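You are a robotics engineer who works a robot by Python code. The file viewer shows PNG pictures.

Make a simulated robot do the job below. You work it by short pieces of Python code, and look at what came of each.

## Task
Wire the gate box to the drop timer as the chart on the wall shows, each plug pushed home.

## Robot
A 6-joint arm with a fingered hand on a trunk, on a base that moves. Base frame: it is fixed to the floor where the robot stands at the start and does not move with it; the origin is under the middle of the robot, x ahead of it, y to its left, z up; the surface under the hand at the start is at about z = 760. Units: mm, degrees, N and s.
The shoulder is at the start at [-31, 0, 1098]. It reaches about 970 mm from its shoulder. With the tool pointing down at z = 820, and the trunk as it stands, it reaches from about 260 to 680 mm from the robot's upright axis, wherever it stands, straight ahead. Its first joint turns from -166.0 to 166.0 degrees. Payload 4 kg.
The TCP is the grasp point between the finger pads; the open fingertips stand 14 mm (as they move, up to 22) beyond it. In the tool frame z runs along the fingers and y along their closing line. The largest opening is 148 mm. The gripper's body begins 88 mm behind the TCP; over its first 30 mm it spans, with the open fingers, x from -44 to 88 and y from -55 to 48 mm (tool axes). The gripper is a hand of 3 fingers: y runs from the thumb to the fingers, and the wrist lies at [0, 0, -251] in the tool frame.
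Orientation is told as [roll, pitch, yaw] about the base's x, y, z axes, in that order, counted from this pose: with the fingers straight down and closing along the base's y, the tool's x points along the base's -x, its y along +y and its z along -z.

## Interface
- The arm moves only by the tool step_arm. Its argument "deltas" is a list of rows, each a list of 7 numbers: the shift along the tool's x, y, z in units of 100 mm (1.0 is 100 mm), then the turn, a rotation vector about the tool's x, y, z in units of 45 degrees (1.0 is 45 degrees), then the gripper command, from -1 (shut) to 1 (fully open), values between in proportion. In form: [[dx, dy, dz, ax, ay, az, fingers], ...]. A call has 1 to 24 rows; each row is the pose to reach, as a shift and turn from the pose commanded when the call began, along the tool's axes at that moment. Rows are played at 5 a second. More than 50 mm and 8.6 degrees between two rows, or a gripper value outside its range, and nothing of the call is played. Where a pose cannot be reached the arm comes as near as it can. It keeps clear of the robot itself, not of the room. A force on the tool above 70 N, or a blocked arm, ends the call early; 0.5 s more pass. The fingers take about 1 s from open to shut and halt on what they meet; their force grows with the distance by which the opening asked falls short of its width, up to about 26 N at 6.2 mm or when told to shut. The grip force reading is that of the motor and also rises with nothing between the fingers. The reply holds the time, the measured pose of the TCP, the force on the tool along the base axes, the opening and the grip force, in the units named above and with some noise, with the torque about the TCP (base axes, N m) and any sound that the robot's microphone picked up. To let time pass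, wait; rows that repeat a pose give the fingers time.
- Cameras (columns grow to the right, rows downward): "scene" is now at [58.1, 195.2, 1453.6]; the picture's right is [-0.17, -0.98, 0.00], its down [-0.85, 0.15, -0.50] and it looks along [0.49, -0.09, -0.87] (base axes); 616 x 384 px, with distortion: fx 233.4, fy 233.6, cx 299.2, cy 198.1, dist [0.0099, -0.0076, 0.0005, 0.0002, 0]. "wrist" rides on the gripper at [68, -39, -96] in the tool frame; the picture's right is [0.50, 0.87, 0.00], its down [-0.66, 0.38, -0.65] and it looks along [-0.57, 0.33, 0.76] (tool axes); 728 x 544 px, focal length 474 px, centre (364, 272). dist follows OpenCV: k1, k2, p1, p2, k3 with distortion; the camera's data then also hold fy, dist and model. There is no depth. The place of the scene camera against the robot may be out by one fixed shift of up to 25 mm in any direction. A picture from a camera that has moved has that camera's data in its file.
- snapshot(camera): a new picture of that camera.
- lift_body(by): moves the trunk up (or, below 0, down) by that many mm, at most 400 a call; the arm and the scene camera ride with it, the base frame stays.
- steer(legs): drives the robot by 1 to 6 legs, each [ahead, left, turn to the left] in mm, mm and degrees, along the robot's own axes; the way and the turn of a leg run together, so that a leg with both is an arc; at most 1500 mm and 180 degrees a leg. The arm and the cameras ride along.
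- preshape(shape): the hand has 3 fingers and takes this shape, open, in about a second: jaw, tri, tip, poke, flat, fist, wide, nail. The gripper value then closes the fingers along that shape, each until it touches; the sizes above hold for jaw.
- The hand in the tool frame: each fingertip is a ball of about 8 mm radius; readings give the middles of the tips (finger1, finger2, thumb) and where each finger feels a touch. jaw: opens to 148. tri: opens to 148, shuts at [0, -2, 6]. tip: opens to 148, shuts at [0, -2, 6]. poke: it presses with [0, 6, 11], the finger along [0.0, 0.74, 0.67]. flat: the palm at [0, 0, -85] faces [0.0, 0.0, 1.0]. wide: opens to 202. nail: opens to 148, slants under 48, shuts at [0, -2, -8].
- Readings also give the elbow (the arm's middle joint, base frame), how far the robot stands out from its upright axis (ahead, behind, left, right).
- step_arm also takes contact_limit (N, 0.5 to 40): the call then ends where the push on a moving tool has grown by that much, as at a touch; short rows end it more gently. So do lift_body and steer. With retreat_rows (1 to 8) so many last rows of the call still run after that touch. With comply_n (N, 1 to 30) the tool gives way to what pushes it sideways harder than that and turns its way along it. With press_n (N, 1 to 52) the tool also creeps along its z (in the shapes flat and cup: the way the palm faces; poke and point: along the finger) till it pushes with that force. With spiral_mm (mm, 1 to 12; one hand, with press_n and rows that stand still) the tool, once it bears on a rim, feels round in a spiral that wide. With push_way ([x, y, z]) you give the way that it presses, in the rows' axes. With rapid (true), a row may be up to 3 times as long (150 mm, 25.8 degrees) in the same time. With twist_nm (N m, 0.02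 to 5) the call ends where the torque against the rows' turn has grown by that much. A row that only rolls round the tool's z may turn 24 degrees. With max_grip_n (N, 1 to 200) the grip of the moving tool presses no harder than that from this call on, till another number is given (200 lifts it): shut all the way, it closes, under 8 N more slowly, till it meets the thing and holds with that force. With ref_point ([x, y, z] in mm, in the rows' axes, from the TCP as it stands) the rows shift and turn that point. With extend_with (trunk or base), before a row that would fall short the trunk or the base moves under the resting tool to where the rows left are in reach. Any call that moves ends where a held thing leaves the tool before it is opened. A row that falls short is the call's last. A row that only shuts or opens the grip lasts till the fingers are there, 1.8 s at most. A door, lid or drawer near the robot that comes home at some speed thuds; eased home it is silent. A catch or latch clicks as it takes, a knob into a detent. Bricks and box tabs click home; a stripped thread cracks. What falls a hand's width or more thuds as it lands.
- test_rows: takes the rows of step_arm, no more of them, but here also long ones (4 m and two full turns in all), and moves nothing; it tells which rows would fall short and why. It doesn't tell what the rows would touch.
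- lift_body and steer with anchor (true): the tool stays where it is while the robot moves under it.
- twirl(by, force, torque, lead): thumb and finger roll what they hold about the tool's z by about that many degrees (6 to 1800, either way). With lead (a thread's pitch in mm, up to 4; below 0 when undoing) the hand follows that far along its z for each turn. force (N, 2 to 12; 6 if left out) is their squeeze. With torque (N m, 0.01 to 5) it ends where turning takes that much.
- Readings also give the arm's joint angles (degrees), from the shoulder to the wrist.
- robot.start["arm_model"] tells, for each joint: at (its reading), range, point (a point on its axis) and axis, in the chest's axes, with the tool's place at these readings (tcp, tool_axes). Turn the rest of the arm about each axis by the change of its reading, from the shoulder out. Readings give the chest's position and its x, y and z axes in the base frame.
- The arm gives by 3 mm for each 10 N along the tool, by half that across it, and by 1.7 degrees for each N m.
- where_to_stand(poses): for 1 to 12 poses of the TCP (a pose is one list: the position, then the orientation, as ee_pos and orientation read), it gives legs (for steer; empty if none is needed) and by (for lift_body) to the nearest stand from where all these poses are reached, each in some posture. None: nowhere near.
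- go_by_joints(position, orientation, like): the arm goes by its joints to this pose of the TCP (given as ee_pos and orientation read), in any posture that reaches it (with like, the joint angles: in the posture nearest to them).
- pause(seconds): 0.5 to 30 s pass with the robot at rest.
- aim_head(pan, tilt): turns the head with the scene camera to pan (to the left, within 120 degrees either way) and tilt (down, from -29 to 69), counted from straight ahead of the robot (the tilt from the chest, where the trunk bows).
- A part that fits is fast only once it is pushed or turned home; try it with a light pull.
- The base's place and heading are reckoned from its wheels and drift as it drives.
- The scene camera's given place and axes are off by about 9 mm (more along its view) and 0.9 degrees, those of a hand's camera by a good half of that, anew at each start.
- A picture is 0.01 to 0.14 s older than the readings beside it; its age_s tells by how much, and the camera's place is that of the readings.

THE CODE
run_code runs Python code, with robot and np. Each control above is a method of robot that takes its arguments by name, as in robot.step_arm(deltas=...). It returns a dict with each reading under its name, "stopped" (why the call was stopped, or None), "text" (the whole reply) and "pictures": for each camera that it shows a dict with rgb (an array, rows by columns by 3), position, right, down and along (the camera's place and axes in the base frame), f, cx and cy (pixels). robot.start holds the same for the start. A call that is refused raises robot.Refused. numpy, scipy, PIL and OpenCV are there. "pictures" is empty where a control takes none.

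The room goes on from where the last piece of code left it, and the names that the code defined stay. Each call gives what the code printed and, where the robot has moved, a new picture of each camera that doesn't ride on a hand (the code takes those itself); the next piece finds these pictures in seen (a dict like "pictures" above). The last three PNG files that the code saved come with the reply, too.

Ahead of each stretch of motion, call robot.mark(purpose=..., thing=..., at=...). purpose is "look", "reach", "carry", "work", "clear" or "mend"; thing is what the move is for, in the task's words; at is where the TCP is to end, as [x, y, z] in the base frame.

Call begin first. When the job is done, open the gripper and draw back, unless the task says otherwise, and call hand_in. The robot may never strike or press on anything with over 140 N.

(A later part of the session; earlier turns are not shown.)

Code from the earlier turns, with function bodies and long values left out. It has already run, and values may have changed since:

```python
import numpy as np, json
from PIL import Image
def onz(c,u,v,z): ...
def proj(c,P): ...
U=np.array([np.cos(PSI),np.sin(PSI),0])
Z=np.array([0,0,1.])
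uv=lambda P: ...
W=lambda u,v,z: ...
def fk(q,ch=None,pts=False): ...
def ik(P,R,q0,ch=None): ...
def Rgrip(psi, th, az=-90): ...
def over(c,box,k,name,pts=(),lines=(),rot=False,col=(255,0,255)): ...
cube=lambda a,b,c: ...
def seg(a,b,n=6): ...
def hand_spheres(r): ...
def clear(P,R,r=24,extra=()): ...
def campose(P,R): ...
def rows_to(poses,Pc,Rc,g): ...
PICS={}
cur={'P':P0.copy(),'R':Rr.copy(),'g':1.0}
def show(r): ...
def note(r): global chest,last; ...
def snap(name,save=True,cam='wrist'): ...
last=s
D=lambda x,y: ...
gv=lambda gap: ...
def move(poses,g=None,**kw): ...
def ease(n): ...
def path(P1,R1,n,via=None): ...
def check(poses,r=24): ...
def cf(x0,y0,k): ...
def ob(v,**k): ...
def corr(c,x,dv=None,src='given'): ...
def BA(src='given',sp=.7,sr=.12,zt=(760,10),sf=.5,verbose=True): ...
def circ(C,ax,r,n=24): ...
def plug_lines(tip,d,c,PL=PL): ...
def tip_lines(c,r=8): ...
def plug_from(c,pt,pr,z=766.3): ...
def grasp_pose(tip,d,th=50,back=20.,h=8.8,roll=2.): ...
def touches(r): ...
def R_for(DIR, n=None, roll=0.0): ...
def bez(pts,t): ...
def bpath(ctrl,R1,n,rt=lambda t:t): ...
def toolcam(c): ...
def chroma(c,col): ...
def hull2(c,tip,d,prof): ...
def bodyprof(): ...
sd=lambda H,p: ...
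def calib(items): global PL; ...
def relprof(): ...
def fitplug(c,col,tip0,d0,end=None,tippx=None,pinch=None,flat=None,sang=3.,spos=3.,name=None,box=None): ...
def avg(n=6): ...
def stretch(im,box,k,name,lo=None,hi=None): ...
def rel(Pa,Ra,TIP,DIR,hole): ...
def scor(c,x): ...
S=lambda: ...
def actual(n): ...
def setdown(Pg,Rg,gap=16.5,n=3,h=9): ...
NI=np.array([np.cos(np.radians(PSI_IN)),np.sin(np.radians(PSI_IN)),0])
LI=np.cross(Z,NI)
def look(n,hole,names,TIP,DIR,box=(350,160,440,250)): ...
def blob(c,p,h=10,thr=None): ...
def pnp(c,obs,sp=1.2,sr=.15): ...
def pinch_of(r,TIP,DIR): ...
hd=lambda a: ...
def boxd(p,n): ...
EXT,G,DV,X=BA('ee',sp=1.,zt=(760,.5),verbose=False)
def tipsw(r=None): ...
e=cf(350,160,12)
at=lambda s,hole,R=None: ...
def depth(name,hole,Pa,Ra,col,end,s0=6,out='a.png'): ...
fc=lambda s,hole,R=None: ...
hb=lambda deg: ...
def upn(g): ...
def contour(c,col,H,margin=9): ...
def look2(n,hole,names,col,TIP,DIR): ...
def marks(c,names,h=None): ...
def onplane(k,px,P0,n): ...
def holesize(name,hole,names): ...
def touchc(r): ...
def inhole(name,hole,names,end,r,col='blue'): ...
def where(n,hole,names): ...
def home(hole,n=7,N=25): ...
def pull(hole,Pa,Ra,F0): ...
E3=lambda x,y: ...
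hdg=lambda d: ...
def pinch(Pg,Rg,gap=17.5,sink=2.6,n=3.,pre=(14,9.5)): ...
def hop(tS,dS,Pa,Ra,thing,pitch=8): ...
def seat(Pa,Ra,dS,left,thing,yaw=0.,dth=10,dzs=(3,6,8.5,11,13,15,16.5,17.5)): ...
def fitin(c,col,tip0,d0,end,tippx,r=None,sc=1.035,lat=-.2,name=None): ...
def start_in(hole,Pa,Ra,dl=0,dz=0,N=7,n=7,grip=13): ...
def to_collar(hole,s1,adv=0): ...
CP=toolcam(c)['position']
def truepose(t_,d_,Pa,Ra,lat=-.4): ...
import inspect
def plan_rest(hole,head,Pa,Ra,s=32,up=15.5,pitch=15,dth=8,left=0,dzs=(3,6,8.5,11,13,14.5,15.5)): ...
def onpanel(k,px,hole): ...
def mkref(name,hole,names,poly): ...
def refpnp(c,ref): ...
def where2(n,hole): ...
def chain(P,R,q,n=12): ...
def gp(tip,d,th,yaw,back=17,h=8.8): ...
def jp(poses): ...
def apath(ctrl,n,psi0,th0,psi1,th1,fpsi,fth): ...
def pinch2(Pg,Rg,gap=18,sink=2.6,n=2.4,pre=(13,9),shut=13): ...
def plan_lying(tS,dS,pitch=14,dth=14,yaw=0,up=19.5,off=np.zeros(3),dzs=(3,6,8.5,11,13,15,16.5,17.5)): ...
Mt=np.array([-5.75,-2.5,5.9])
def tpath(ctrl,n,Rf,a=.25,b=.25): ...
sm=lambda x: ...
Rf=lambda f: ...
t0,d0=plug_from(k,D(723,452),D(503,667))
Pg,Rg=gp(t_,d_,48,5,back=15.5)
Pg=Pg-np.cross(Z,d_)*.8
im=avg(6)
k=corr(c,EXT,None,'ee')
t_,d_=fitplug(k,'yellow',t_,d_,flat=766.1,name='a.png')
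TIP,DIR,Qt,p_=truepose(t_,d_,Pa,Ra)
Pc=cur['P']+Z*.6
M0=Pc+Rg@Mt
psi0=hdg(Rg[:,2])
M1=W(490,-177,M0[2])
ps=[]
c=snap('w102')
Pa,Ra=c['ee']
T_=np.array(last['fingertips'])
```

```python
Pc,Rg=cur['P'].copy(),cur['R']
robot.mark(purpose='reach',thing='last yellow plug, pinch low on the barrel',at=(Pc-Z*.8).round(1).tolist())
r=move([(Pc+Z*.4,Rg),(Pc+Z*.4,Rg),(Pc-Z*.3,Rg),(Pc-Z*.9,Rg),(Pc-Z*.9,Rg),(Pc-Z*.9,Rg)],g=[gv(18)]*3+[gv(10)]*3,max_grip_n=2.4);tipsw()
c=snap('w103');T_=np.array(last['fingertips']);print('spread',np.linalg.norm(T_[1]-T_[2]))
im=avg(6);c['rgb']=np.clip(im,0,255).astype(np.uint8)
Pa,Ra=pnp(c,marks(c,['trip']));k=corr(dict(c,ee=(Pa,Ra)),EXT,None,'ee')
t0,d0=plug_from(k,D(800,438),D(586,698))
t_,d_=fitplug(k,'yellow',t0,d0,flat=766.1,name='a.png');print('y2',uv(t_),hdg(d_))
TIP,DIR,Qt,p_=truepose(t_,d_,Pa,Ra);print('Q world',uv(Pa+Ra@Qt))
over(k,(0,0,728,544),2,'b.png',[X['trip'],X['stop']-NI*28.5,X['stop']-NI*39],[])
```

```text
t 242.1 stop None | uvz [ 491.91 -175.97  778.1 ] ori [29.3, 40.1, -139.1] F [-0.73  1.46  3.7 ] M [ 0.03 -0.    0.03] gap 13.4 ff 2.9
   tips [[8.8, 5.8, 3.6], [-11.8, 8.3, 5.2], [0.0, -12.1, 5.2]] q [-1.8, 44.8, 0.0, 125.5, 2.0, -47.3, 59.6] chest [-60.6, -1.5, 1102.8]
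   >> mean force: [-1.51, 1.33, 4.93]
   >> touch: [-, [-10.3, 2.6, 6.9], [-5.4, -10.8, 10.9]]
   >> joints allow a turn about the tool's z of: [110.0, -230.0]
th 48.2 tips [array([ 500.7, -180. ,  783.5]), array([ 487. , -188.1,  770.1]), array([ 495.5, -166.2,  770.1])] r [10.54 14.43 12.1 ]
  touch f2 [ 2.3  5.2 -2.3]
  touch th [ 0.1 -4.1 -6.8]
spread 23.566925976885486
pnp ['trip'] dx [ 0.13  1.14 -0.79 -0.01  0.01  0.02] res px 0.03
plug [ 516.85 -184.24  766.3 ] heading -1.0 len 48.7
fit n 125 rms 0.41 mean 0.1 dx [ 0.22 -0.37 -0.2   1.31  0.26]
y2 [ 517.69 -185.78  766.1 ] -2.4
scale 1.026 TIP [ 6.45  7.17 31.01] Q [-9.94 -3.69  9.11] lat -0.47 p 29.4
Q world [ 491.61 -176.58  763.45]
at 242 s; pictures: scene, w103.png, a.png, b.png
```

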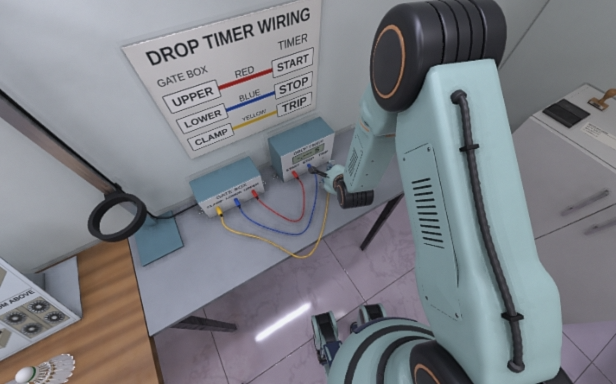

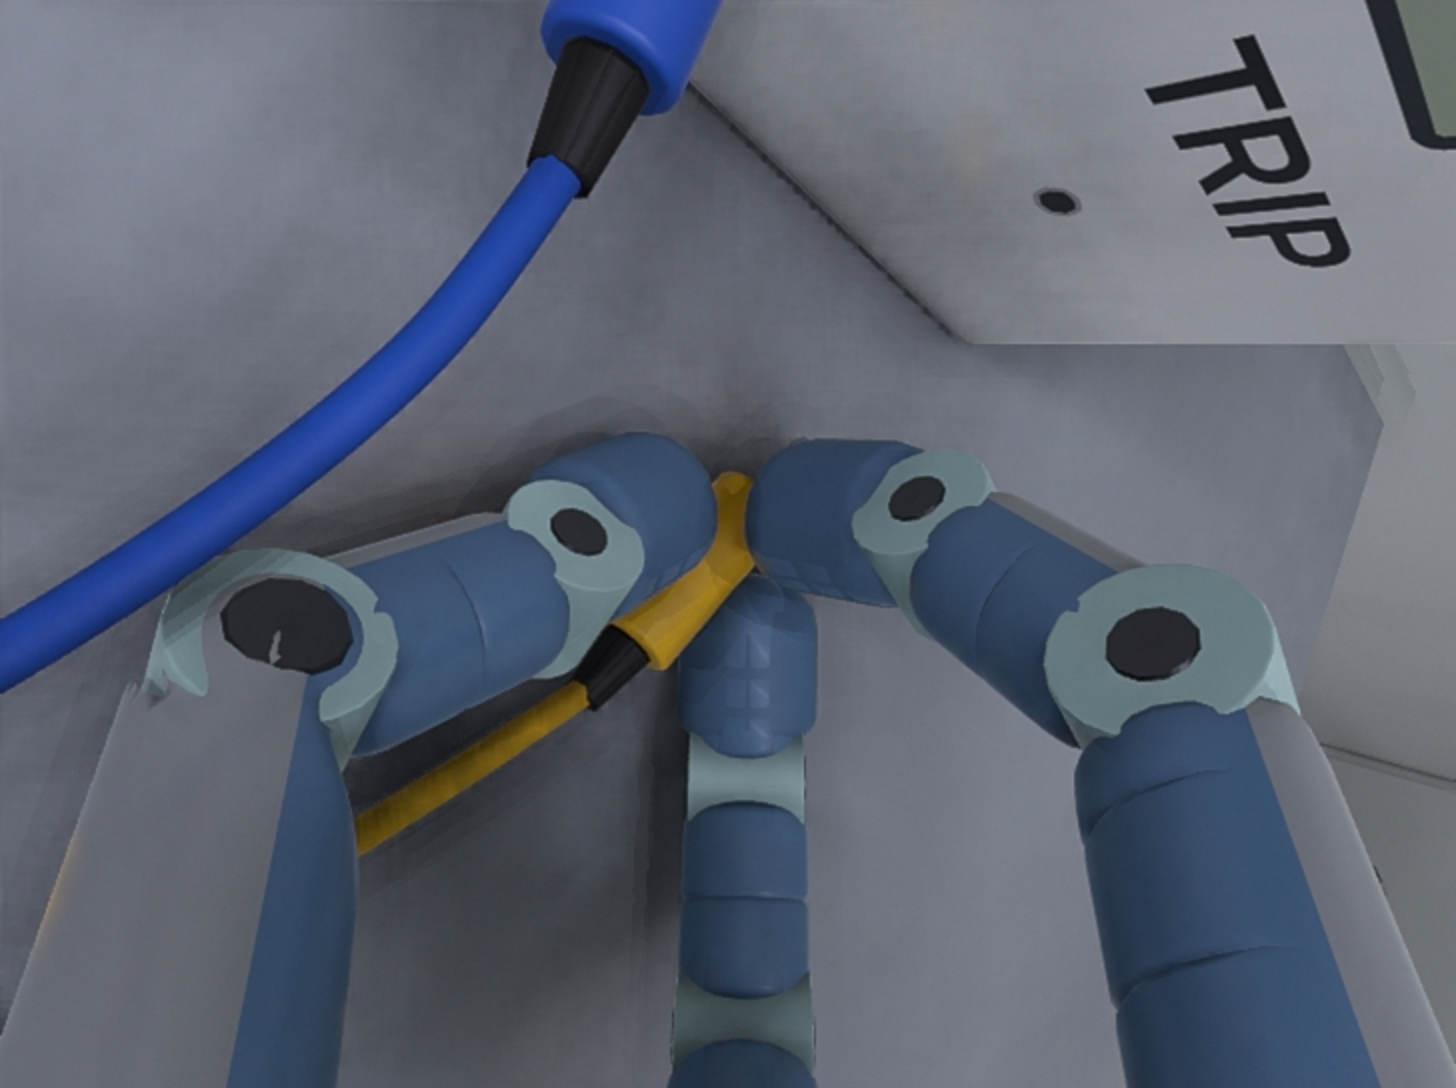

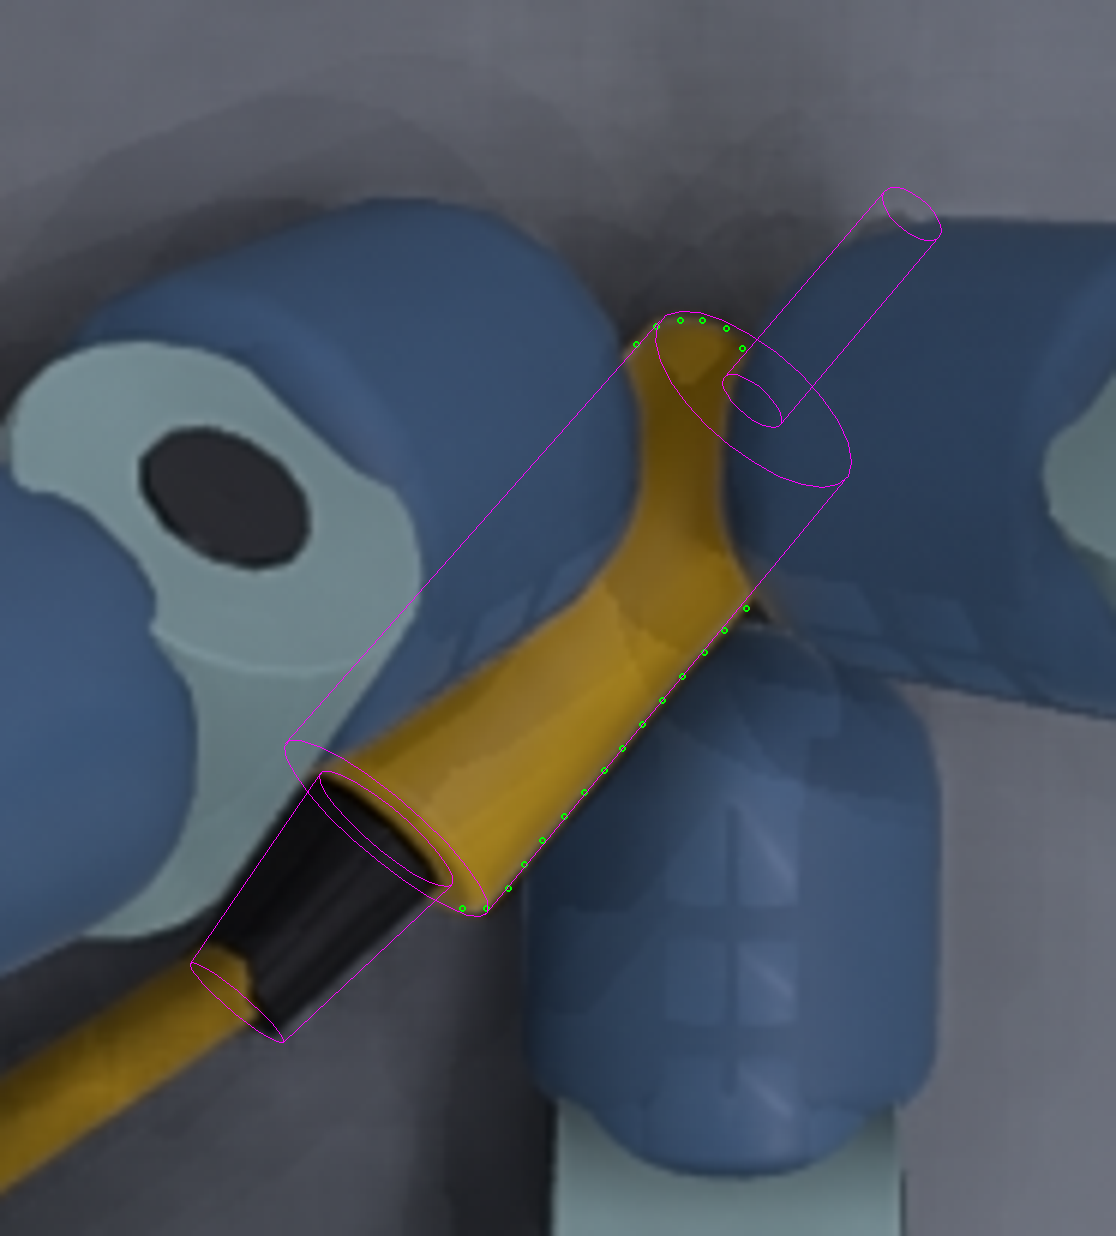

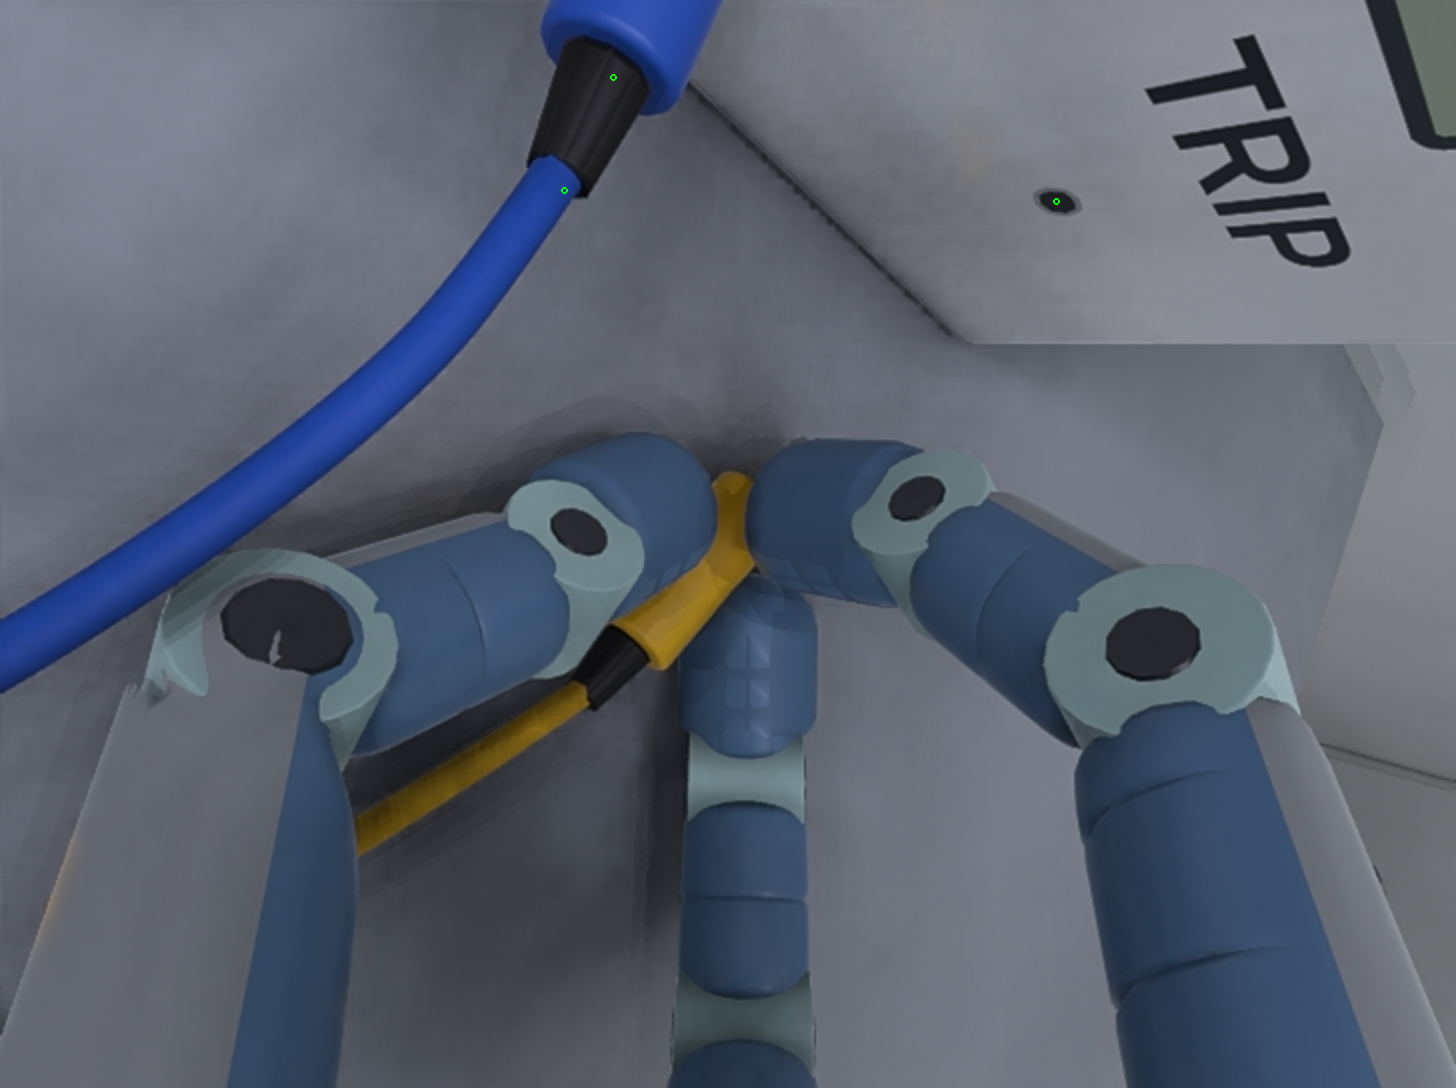

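```python
cur.update(P=Pa-Z*1.2,R=Ra);Pc=cur['P'].copy()
psi=22.95-15+hdg(Ra[:,2])-hdg(d_);QF=X['stop']-NI*32+Z*10.5+LI*.3;R1=Rgrip(psi,61,30);P1=QF-R1@Qt
ps=bpath([Pc+Z*42-U*2,P1+Z*20+(Pc-P1)*np.array([.6,.6,0]),P1+Z*18,P1],R1,9,rt=lambda t:(t-.08)/.72)
ps2=[]
for i,dz in enumerate((2.5,5,7,8.7,10,10.8)):
    R=Rgrip(psi,61+7*min(1,(i+1)/4),30);ps2.append((QF-Z*dz-R@Qt,R))
check(ps+ps2,13);T_=np.array(last['fingertips'])
for P,R in ps+ps2:
    print('Q',uv(P+R@Qt).round(1),'tip',uv(P+R@TIP).round(1),'th',uv(P+R@T_[2]).round(1),'f2',uv(P+R@T_[1]).round(1))
```

```text
clear {'gate': 116, 'timer': 14, 'wall': 106, 'ring': 361, 'post': 433, 'table': 10} step [15.   3.2] q min [ -5.68  39.96   0.   126.38  -4.86 -76.83  58.41] max [ -2.14  51.55   0.   130.66   2.89 -46.4   59.8 ]
Q [ 491.5 -175.9  774.1] tip [ 518.5 -187.5  774.1] th [ 495.9 -164.4  780. ] f2 [ 487.4 -186.4  780. ]
Q [ 493.  -173.   787.9] tip [ 520.2 -184.   788.8] th [ 496.9 -161.4  793.8] f2 [ 489.  -183.5  793.8]
Q [ 496.3 -166.7  801.2] tip [ 523.9 -177.   803.2] th [ 499.8 -155.   807.1] f2 [ 492.5 -177.4  807. ]
Q [ 501.5 -157.3  811.6] tip [ 529.2 -166.6  814.8] th [ 504.3 -145.4  817.5] f2 [ 497.8 -168.   817.4]
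Q [ 507.6 -146.1  817.6] tip [ 535.4 -154.4  822.1] th [ 509.7 -134.   823.5] f2 [ 503.9 -156.9  823.4]
Q [ 513.2 -135.5  818.8] tip [ 541.2 -142.8  824.5] th [ 514.7 -123.3  824.6] f2 [ 509.7 -146.3  824.6]
Q [ 517.3 -127.7  816.3] tip [ 545.3 -134.3  822.8] th [ 518.4 -115.4  822. ] f2 [ 513.9 -138.6  822. ]
Q [ 519.2 -123.6  811.6] tip [ 547.1 -130.2  818.1] th [ 520.3 -111.4  817.3] f2 [ 515.8 -134.5  817.3]
Q [ 519.7 -122.6  806.8] tip [ 547.6 -129.2  813.3] th [ 520.7 -110.3  812.5] f2 [ 516.3 -133.5  812.5]
Q [ 519.7 -122.6  804.3] tip [ 547.4 -129.2  811.7] th [ 520.5 -110.3  810. ] f2 [ 516.1 -133.4  810. ]
Q [ 519.7 -122.6  801.8] tip [ 547.2 -129.1  810.1] th [ 520.4 -110.3  807.4] f2 [ 515.9 -133.4  807.4]
Q [ 519.7 -122.6  799.8] tip [ 546.9 -129.1  808.9] th [ 520.2 -110.2  805.4] f2 [ 515.8 -133.4  805.4]
Q [ 519.7 -122.6  798.1] tip [ 546.6 -129.   808.1] th [ 520.  -110.2  803.6] f2 [ 515.6 -133.3  803.6]
Q [ 519.7 -122.6  796.8] tip [ 546.6 -129.   806.8] th [ 520.  -110.2  802.3] f2 [ 515.6 -133.3  802.3]
Q [ 519.7 -122.6  796. ] tip [ 546.6 -129.   806. ] th [ 520.  -110.2  801.5] f2 [ 515.6 -133.3  801.5]
at 242 s; pictures: none, as the robot has not moved
```

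```python
ps=bpath([Pc+Z*40-U*2,P1+Z*12+(Pc-P1)*np.array([.6,.6,0]),P1+Z*13,P1],R1,8,rt=lambda t:(t-.08)/.72)
print([uv(P+R@T_[2]).round().tolist() for P,R in ps])
robot.mark(purpose='carry',thing='last yellow plug, onto the blue plug as a rest',at=P1.round(1).tolist())
r=move(ps,g=gv(9),max_grip_n=2.2)
if r['stopped'] is None and r['touch'][1] is not None:
    robot.mark(purpose='work',thing='seat the yellow plug deeper in the fingers',at=ps2[-1][0].round(1).tolist())
    r=move(ps2,contact_limit=9)
tipsw()
c=snap('w104');Pa,Ra=c['ee']
```

```text
[[496.0, -164.0, 781.0], [497.0, -160.0, 795.0], [501.0, -152.0, 808.0], [507.0, -140.0, 816.0], [513.0, -127.0, 820.0], [518.0, -117.0, 820.0], [520.0, -112.0, 816.0], [521.0, -110.0, 813.0]]
t 244.2 stop None | uvz [ 516.32 -122.15  819.4 ] ori [41.6, 49.3, -120.4] F [-0.66 -0.6   1.8 ] M [ 0.02 -0.05  0.  ] gap 12.5 ff 1.8
   tips [[8.8, 5.8, 3.6], [-11.0, 9.4, 5.3], [0.0, -13.2, 4.2]] q [-5.1, 44.9, 0.0, 129.6, -4.4, -64.1, 59.2] chest [-60.3, -1.7, 1102.9]
   >> touch: [-, [-9.8, 2.7, 6.5], [-5.1, -8.0, 6.0]]
   >> joints allow a turn about the tool's z of: [110.0, -230.0]
t 245.7 stop None | uvz [ 514.79 -120.27  810.1 ] ori [51.2, 53.5, -113.0] F [-1.6 -1.1  4.2] M [-0.05 -0.04 -0.02] gap 12.1 ff 2.1
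   tips [[10.7, 6.8, 6.3], [-13.9, 6.1, 5.5], [0.0, -12.2, 5.1]] q [-5.2, 51.5, 0.0, 128.9, -4.2, -77.2, 58.4] chest [-60.4, -1.7, 1102.8]
   >> touch: [[5.0, 6.3, 7.8], [-7.2, 4.2, 5.5], [-2.3, -8.3, 7.8]]
   >> joints allow a turn about the tool's z of: [110.0, -230.0]
th 68.1 tips [array([ 525.1, -122.8,  819.5]), array([ 514.1, -132.6,  799.7]), array([ 519.2, -110.4,  802.5])] r [12.68 15.18 12.2 ]
  touch f1 [-1.  -2.3 -5.4]
  touch f2 [2.7 4.6 4.5]
  touch th [ 1.6 -4.9 -1. ]
at 246 s; pictures: scene, w104.png
```

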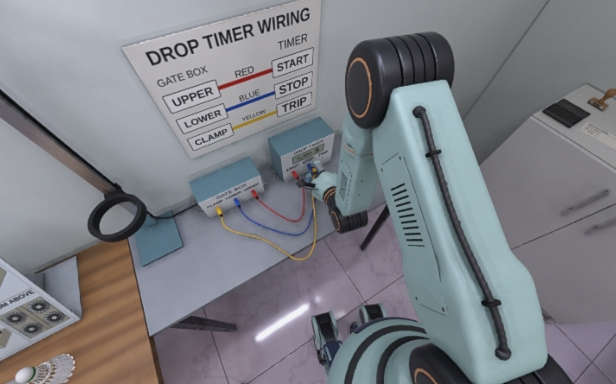

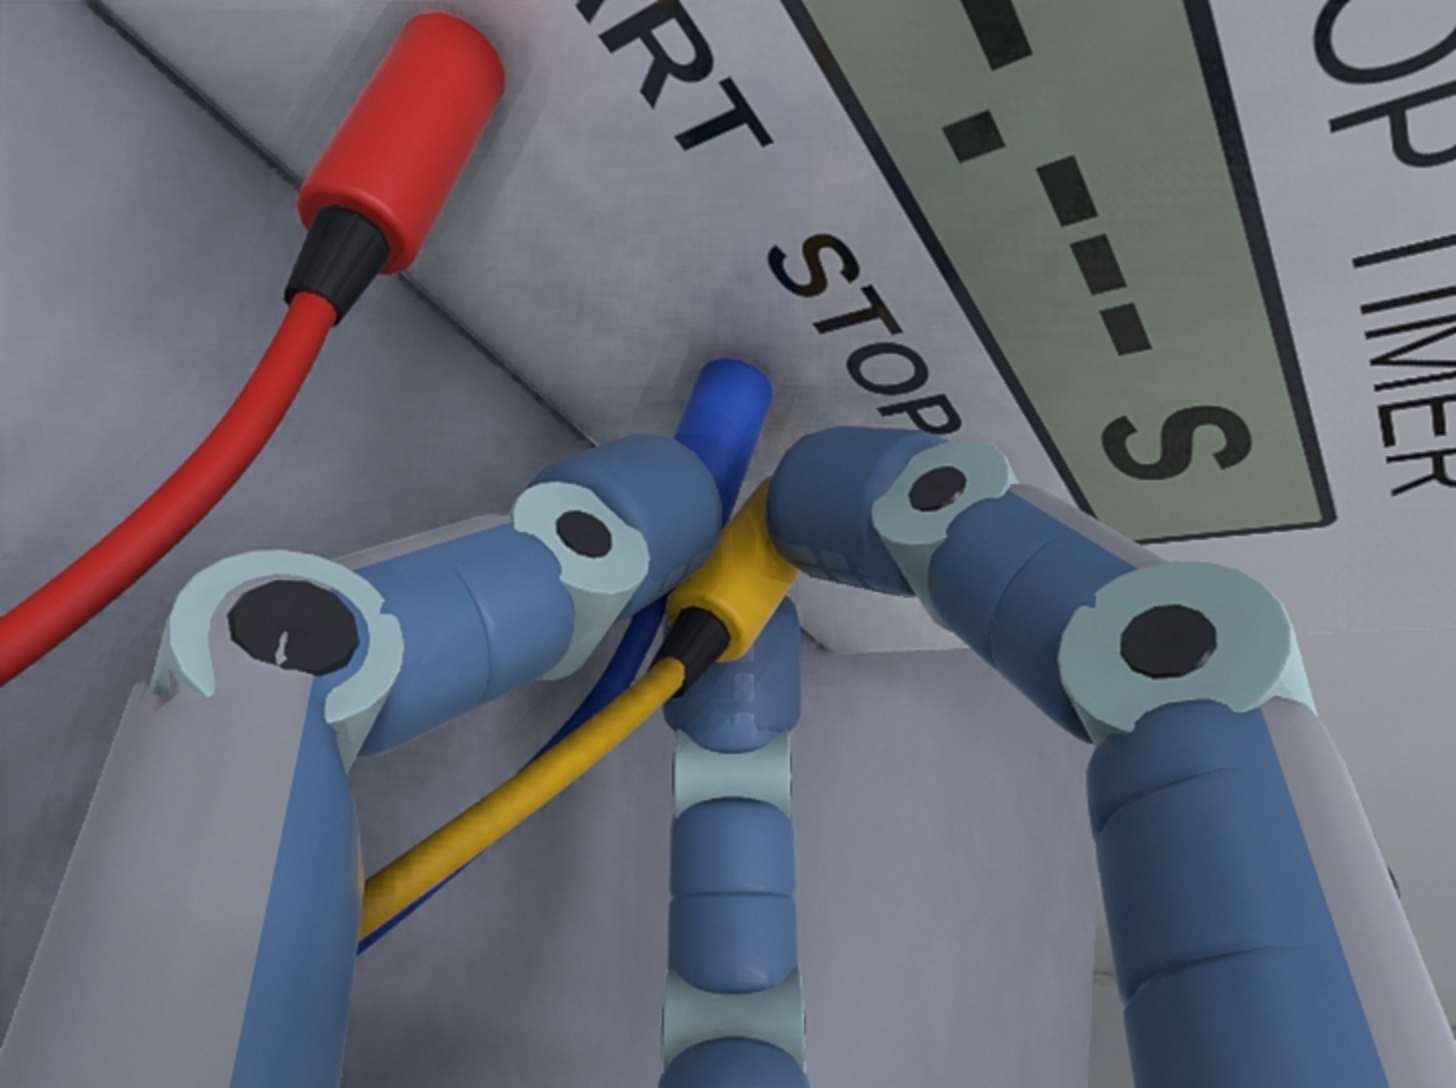

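```python
im=avg(6);c['rgb']=np.clip(im,0,255).astype(np.uint8)
Pa,Ra=pnp(c,marks(c,['dot','dash2','dash3','dash4']))
kt=toolcam(c)
T1,D1=fitplug(kt,'yellow',np.array([2,12,31.]),np.array([.15,.42,.89]),end=np.array(D(667,673)),sang=12,spos=8,name='b.png');D1/=np.linalg.norm(D1)
for s in(1,1.015,1.03):
    T=CP+(T1-CP)*s
    print(s,'TIP',T,'DIR',D1,'world tip',uv(Pa+Ra@T),'dir',uv(Ra@D1))
    for i,f in enumerate(np.array(last['fingertips'])):
        q=T-D1*((T-f)@D1);print('   ',['f1','f2','th'][i],'dist',np.linalg.norm(q-f).round(1),'along',((T-f)@D1).round(1),'dirn',uv(Ra@(q-f)).round(1))
```

```text
pnp ['dot', 'dash2', 'dash3', 'dash4'] dx [-1.38 -1.04 -0.65  0.01 -0.01 -0.02] res px 0.09
fit n 152 rms 0.43 mean 0.01 dx [ 0.71  0.8  -1.02 -0.97 -1.19]
1 TIP [ 2.06 12.4  30.42] DIR [0.13 0.41 0.9 ] world tip [ 541.87 -136.31  805.53] dir [ 0.88 -0.47 -0.04]
    f1 dist 12.7 along 23.0 dirn [ -1.8  -2.2 -12.3]
    f2 dist 13.3 along 27.2 dirn [5.4 9.5 7.6]
    th dist 12.2 along 33.2 dirn [-5.  -9.9  5.1]
1.015 TIP [ 1.02 13.24 32.21] DIR [0.13 0.41 0.9 ] world tip [ 543.08 -137.82  804.41] dir [ 0.88 -0.47 -0.04]
    f1 dist 13.9 along 24.8 dirn [ -2.2  -2.9 -13.4]
    f2 dist 12.1 along 29.0 dirn [5.  8.8 6.6]
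    th dist 12.6 along 35.0 dirn [ -5.4 -10.6   4. ]
1.03 TIP [-0.02 14.08 34.  ] DIR [0.13 0.41 0.9 ] world tip [ 544.29 -139.33  803.29] dir [ 0.88 -0.47 -0.04]
    f1 dist 15.1 along 26.6 dirn [ -2.6  -3.6 -14.4]
    f2 dist 10.9 along 30.8 dirn [4.6 8.2 5.6]
    th dist 13.0 along 36.8 dirn [ -5.8 -11.2   3. ]
at 246 s; pictures: b.png
```

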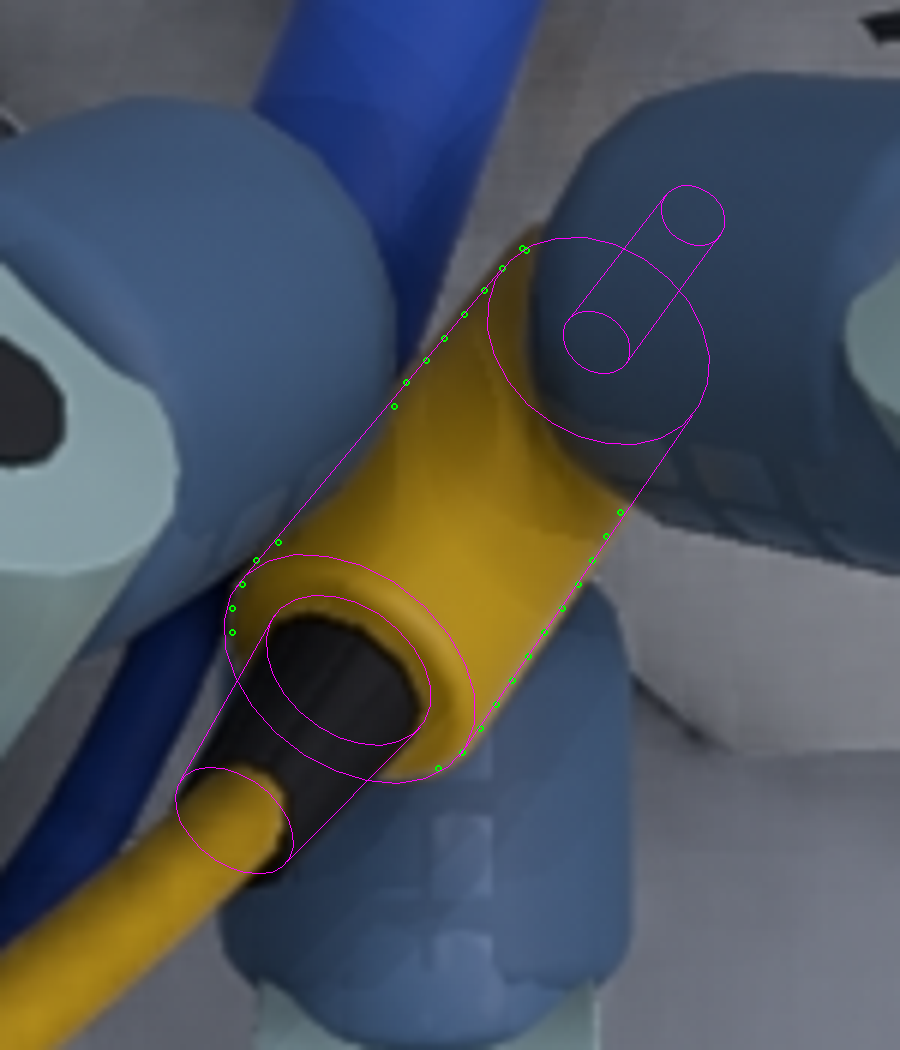

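```python
cur.update(P=Pa-Z*.6,R=Ra);Pc=cur['P'].copy()
DIR=np.array([.12,.33,.936]);DIR/=np.linalg.norm(DIR);TIP=np.array([-1,-.5,5])+DIR*30
R1=R_for(DIR,upn(0));print('psi',hdg(R1[:,2]),'th',np.degrees(np.arccos(-R1[2,2])))
Ri=R1;P1=at(-15,'trip')+Z*.5
ps=bpath([Pc+Z*30-NI*4,P1+Z*30+LI*18,P1+Z*8,P1],R1,11,rt=lambda t:(t-.15)/.75)
check(ps,13);print([uv(P+R@np.array(last['fingertips'][2])).round().tolist() for P,R in ps])
robot.mark(purpose='carry',thing='last yellow plug, to the TRIP socket',at=P1.round(1).tolist())
r=move(ps+[ps[-1]],g=[gv(9)]+[-1]*11,max_grip_n=11);tipsw()
c=snap('w105');im=avg(8);stretch(im,(350,170,440,260),12,'a.png',30,170)
```

```text
psi 35.0 th 74.84071378788401
clear {'gate': 122, 'timer': 20, 'wall': 112, 'ring': 362, 'post': 437, 'table': 15} step [11.6  3.8] q min [ -5.21  49.29   0.   114.53 -52.92 -77.79  58.46] max [ 17.94  58.35   0.   130.26  -4.16 -76.71  64.42]
[[517.0, -112.0, 808.0], [515.0, -115.0, 813.0], [513.0, -122.0, 818.0], [511.0, -131.0, 819.0], [508.0, -141.0, 818.0], [506.0, -152.0, 814.0], [505.0, -161.0, 808.0], [504.0, -167.0, 803.0], [503.0, -171.0, 798.0], [503.0, -172.0, 795.0], [503.0, -173.0, 793.0]]
t 248.2 stop None | uvz [ 504.29 -184.47  799.4 ] ori [58.0, 60.3, -83.6] F [ 0.52 -0.31  0.7 ] M [-0.01  0.04 -0.02] gap 11.2 ff 7.6
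   tips [[10.3, 4.0, 5.6], [-11.9, 5.2, 7.0], [-1.0, -10.6, 3.9]] q [18.1, 58.2, 0.0, 114.1, -53.3, -77.3, 65.2] chest [-60.1, -1.6, 1102.9]
   >> touch: [[5.2, 3.3, 6.9], [-6.8, 2.8, 4.4], [-1.1, -5.7, 3.9]]
   >> joints allow a turn about the tool's z of: [100.0, -230.0]
th 74.8 tips [array([ 512.1, -181.6,  808.6]), array([ 511.1, -193. ,  789.4]), array([ 504.3, -175.1,  793.1])] r [11.05 12.99 10.65]
  touch f1 [ 0.4 -1.6 -5.1]
  touch f2 [-2.6  3.9  4.1]
  touch th [ 1.6 -4.2  2. ]
at 255 s; pictures: scene, w105.png, a.png
```

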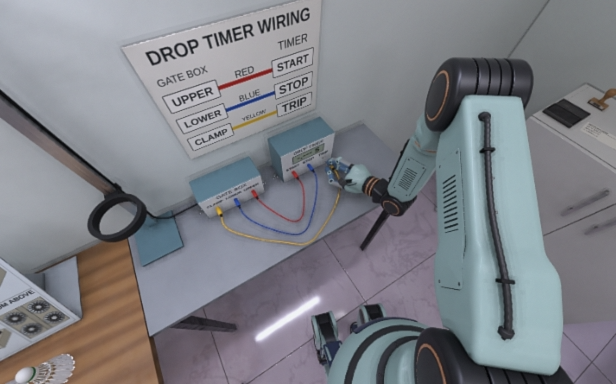

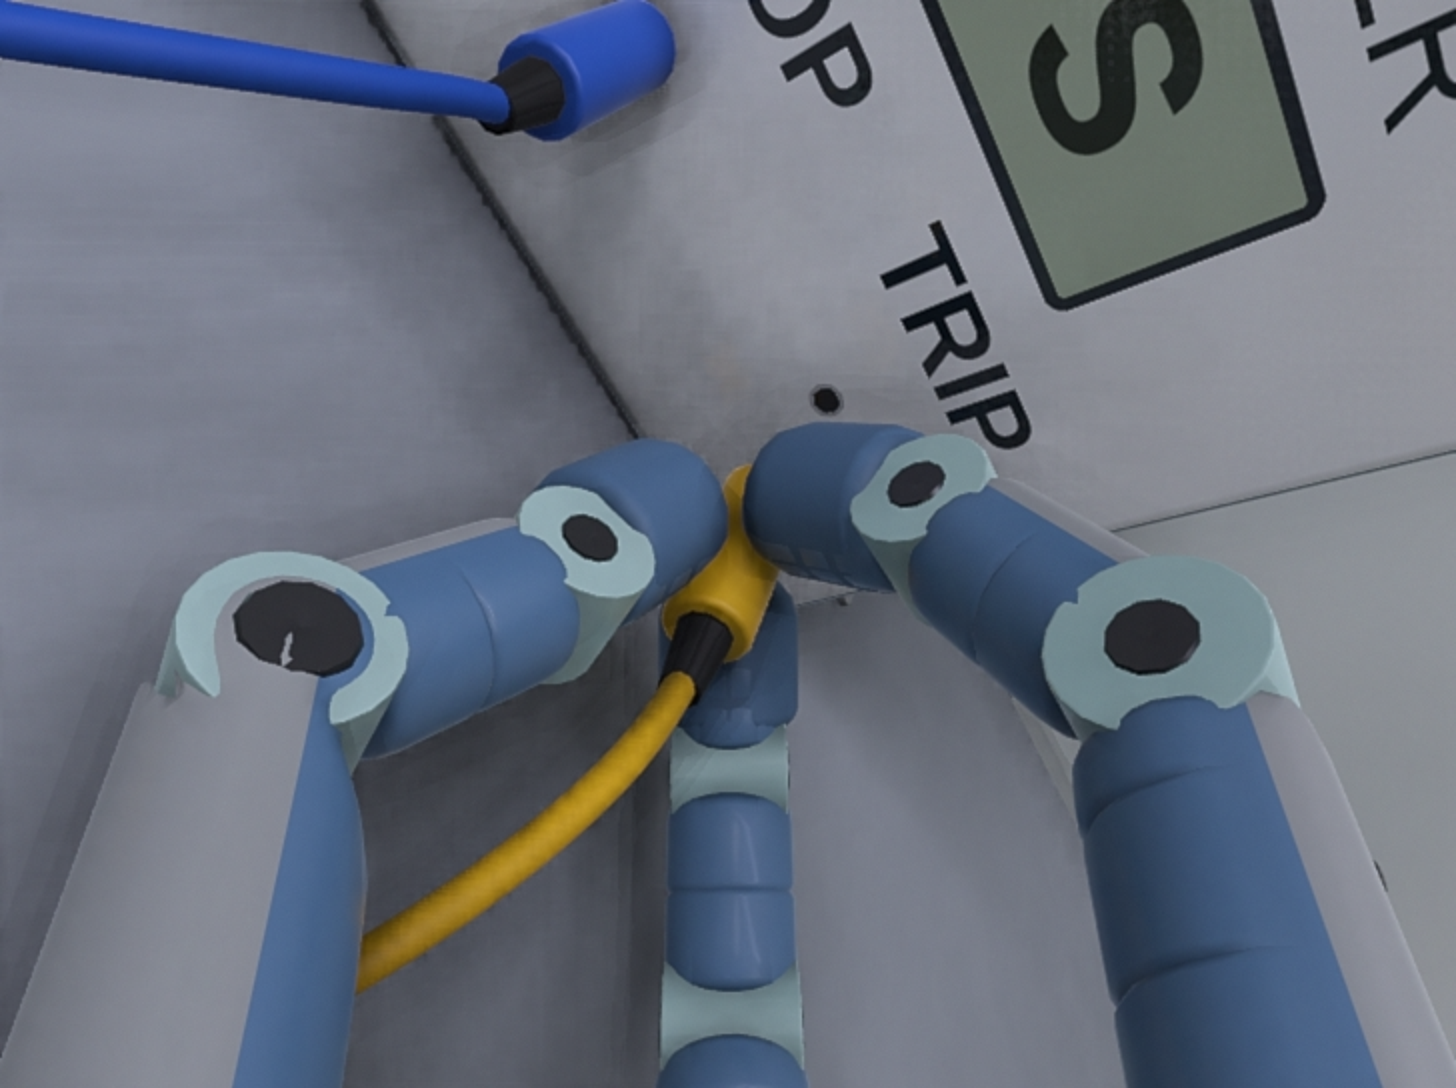

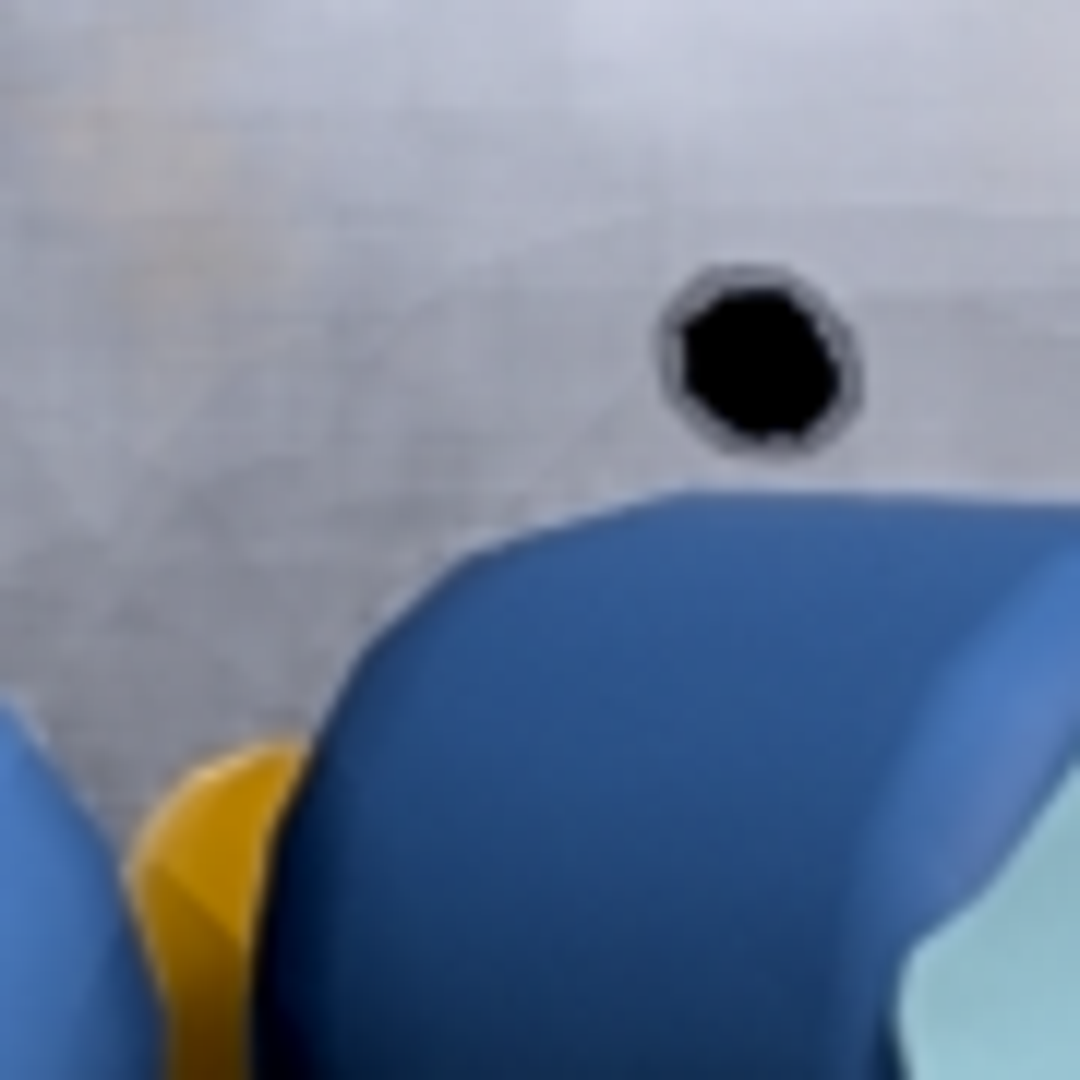

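```python
c['rgb']=np.clip(im,0,255).astype(np.uint8)
c2=snap('w106',save=False);im2=avg(6);c2['rgb']=np.clip(im2,0,255).astype(np.uint8)
print('change',np.abs(im2-im)[220:360,320:400].mean())
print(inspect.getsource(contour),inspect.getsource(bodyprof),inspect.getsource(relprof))
for n,endp,tp in(('w93',D(690,682),e(490,515)),('w94',D(690,682),e(478,522)),('w95',D(690,682),e(460,525))):
    kt=toolcam(PICS[n])
    Ta,Da=fitplug(kt,'yellow',np.array([8,3.5,35.]),np.array([.3,.15,.94]),end=np.array(endp),sang=8,spos=6)
    Tb,Db=fitplug(kt,'yellow',np.array([8,3.5,35.]),np.array([.3,.15,.94]),end=np.array(endp),tippx=np.array(tp),sang=8,spos=6)
    print(n,'no pin',Ta,Da,'pin',Tb,Db,'px',proj(kt,Ta-Da*.6),tp)
Image.fromarray(c2['rgb']).crop((310,220,410,370)).resize((900,1350),Image.BICUBIC).save('a.png')
```

```text
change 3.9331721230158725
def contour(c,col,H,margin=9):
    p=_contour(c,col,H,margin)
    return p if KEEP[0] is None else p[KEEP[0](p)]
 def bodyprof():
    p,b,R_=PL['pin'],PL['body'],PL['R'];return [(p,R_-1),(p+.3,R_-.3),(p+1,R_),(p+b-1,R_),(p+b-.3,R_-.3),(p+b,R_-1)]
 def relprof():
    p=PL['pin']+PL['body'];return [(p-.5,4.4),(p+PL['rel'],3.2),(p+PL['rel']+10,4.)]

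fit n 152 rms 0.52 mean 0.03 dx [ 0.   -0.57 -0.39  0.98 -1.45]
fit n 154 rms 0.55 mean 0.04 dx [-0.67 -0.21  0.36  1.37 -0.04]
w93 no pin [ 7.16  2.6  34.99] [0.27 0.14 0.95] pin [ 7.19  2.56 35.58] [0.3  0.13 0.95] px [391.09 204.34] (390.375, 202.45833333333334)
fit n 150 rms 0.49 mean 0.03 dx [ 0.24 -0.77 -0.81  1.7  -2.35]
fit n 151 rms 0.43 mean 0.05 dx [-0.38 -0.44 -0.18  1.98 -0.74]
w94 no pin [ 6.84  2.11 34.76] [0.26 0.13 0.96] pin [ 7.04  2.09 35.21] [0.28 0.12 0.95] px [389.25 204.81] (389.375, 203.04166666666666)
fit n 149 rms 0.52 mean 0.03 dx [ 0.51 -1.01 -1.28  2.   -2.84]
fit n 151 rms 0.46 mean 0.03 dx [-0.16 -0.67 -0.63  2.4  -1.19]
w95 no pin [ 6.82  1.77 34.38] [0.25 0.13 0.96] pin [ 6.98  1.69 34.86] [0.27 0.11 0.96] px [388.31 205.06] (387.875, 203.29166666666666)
at 261 s; pictures: a.png
```

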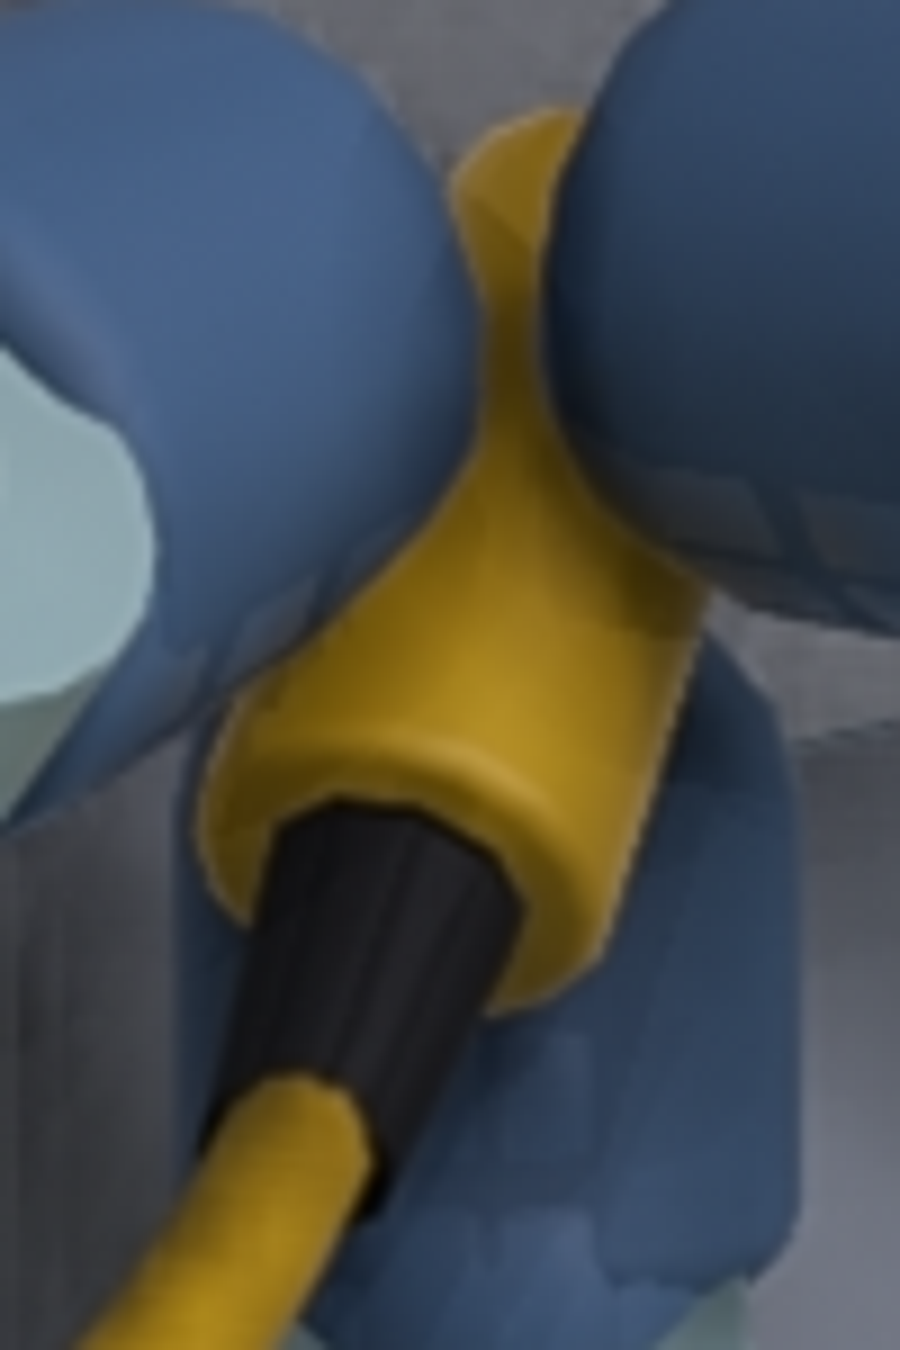

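```python
g=cf(310,220,9)
TIPa,DIRa=fitin(c,'yellow',np.array([3,7,34.]),np.array([.14,.26,.95]),np.array(D(680,692)),None,sc=1.03,lat=-.44)
TIP,DIR=fitin(c2,'yellow',np.array([3,7,34.]),np.array([.14,.26,.95]),np.array(g(293,1175)),None,sc=1.03,lat=-.44,name='b.png')
REF=mkref('w106','trip',['trip'],[(430,100),(505,100),(500,0),(610,0),(610,85),(520,90),(520,210),(470,210)])
Pa,Ra=pnp(c2,marks(c2,['trip']));rel(Pa,Ra,TIP,DIR,'trip');print(len(REF['f']))
```

```text
fit n 120 rms 0.5 mean -0.03 dx [ 0.21 -1.09 -3.13  2.2  -1.31]
scale 1.034 LAT -0.18 E -2.84 pinch 30.7 TIP [ 1.58  6.32 35.33] DIR [0.16 0.22 0.96] tc [-0.82  0.76  5.07]
fit n 127 rms 0.43 mean -0.02 dx [-0.68 -0.67 -2.77  4.69 -2.71]
scale 1.027 LAT -0.38 E -3.03 pinch 30.2 TIP [ 1.94  4.95 35.  ] DIR [0.18 0.18 0.97] tc [-0.82  0.76  5.07]
pnp ['trip'] dx [-0.46 -1.88 -1.08 -0.01  0.01 -0.02] res px 0.08
pnp ['trip'] dx [-0.46 -1.88 -1.08 -0.01  0.01 -0.02] res px 0.08
tip-hole (along,left,up) [-13.7    1.79  -3.35] yaw 9.3 pitch -1.1
19
at 261 s; pictures: b.png
```

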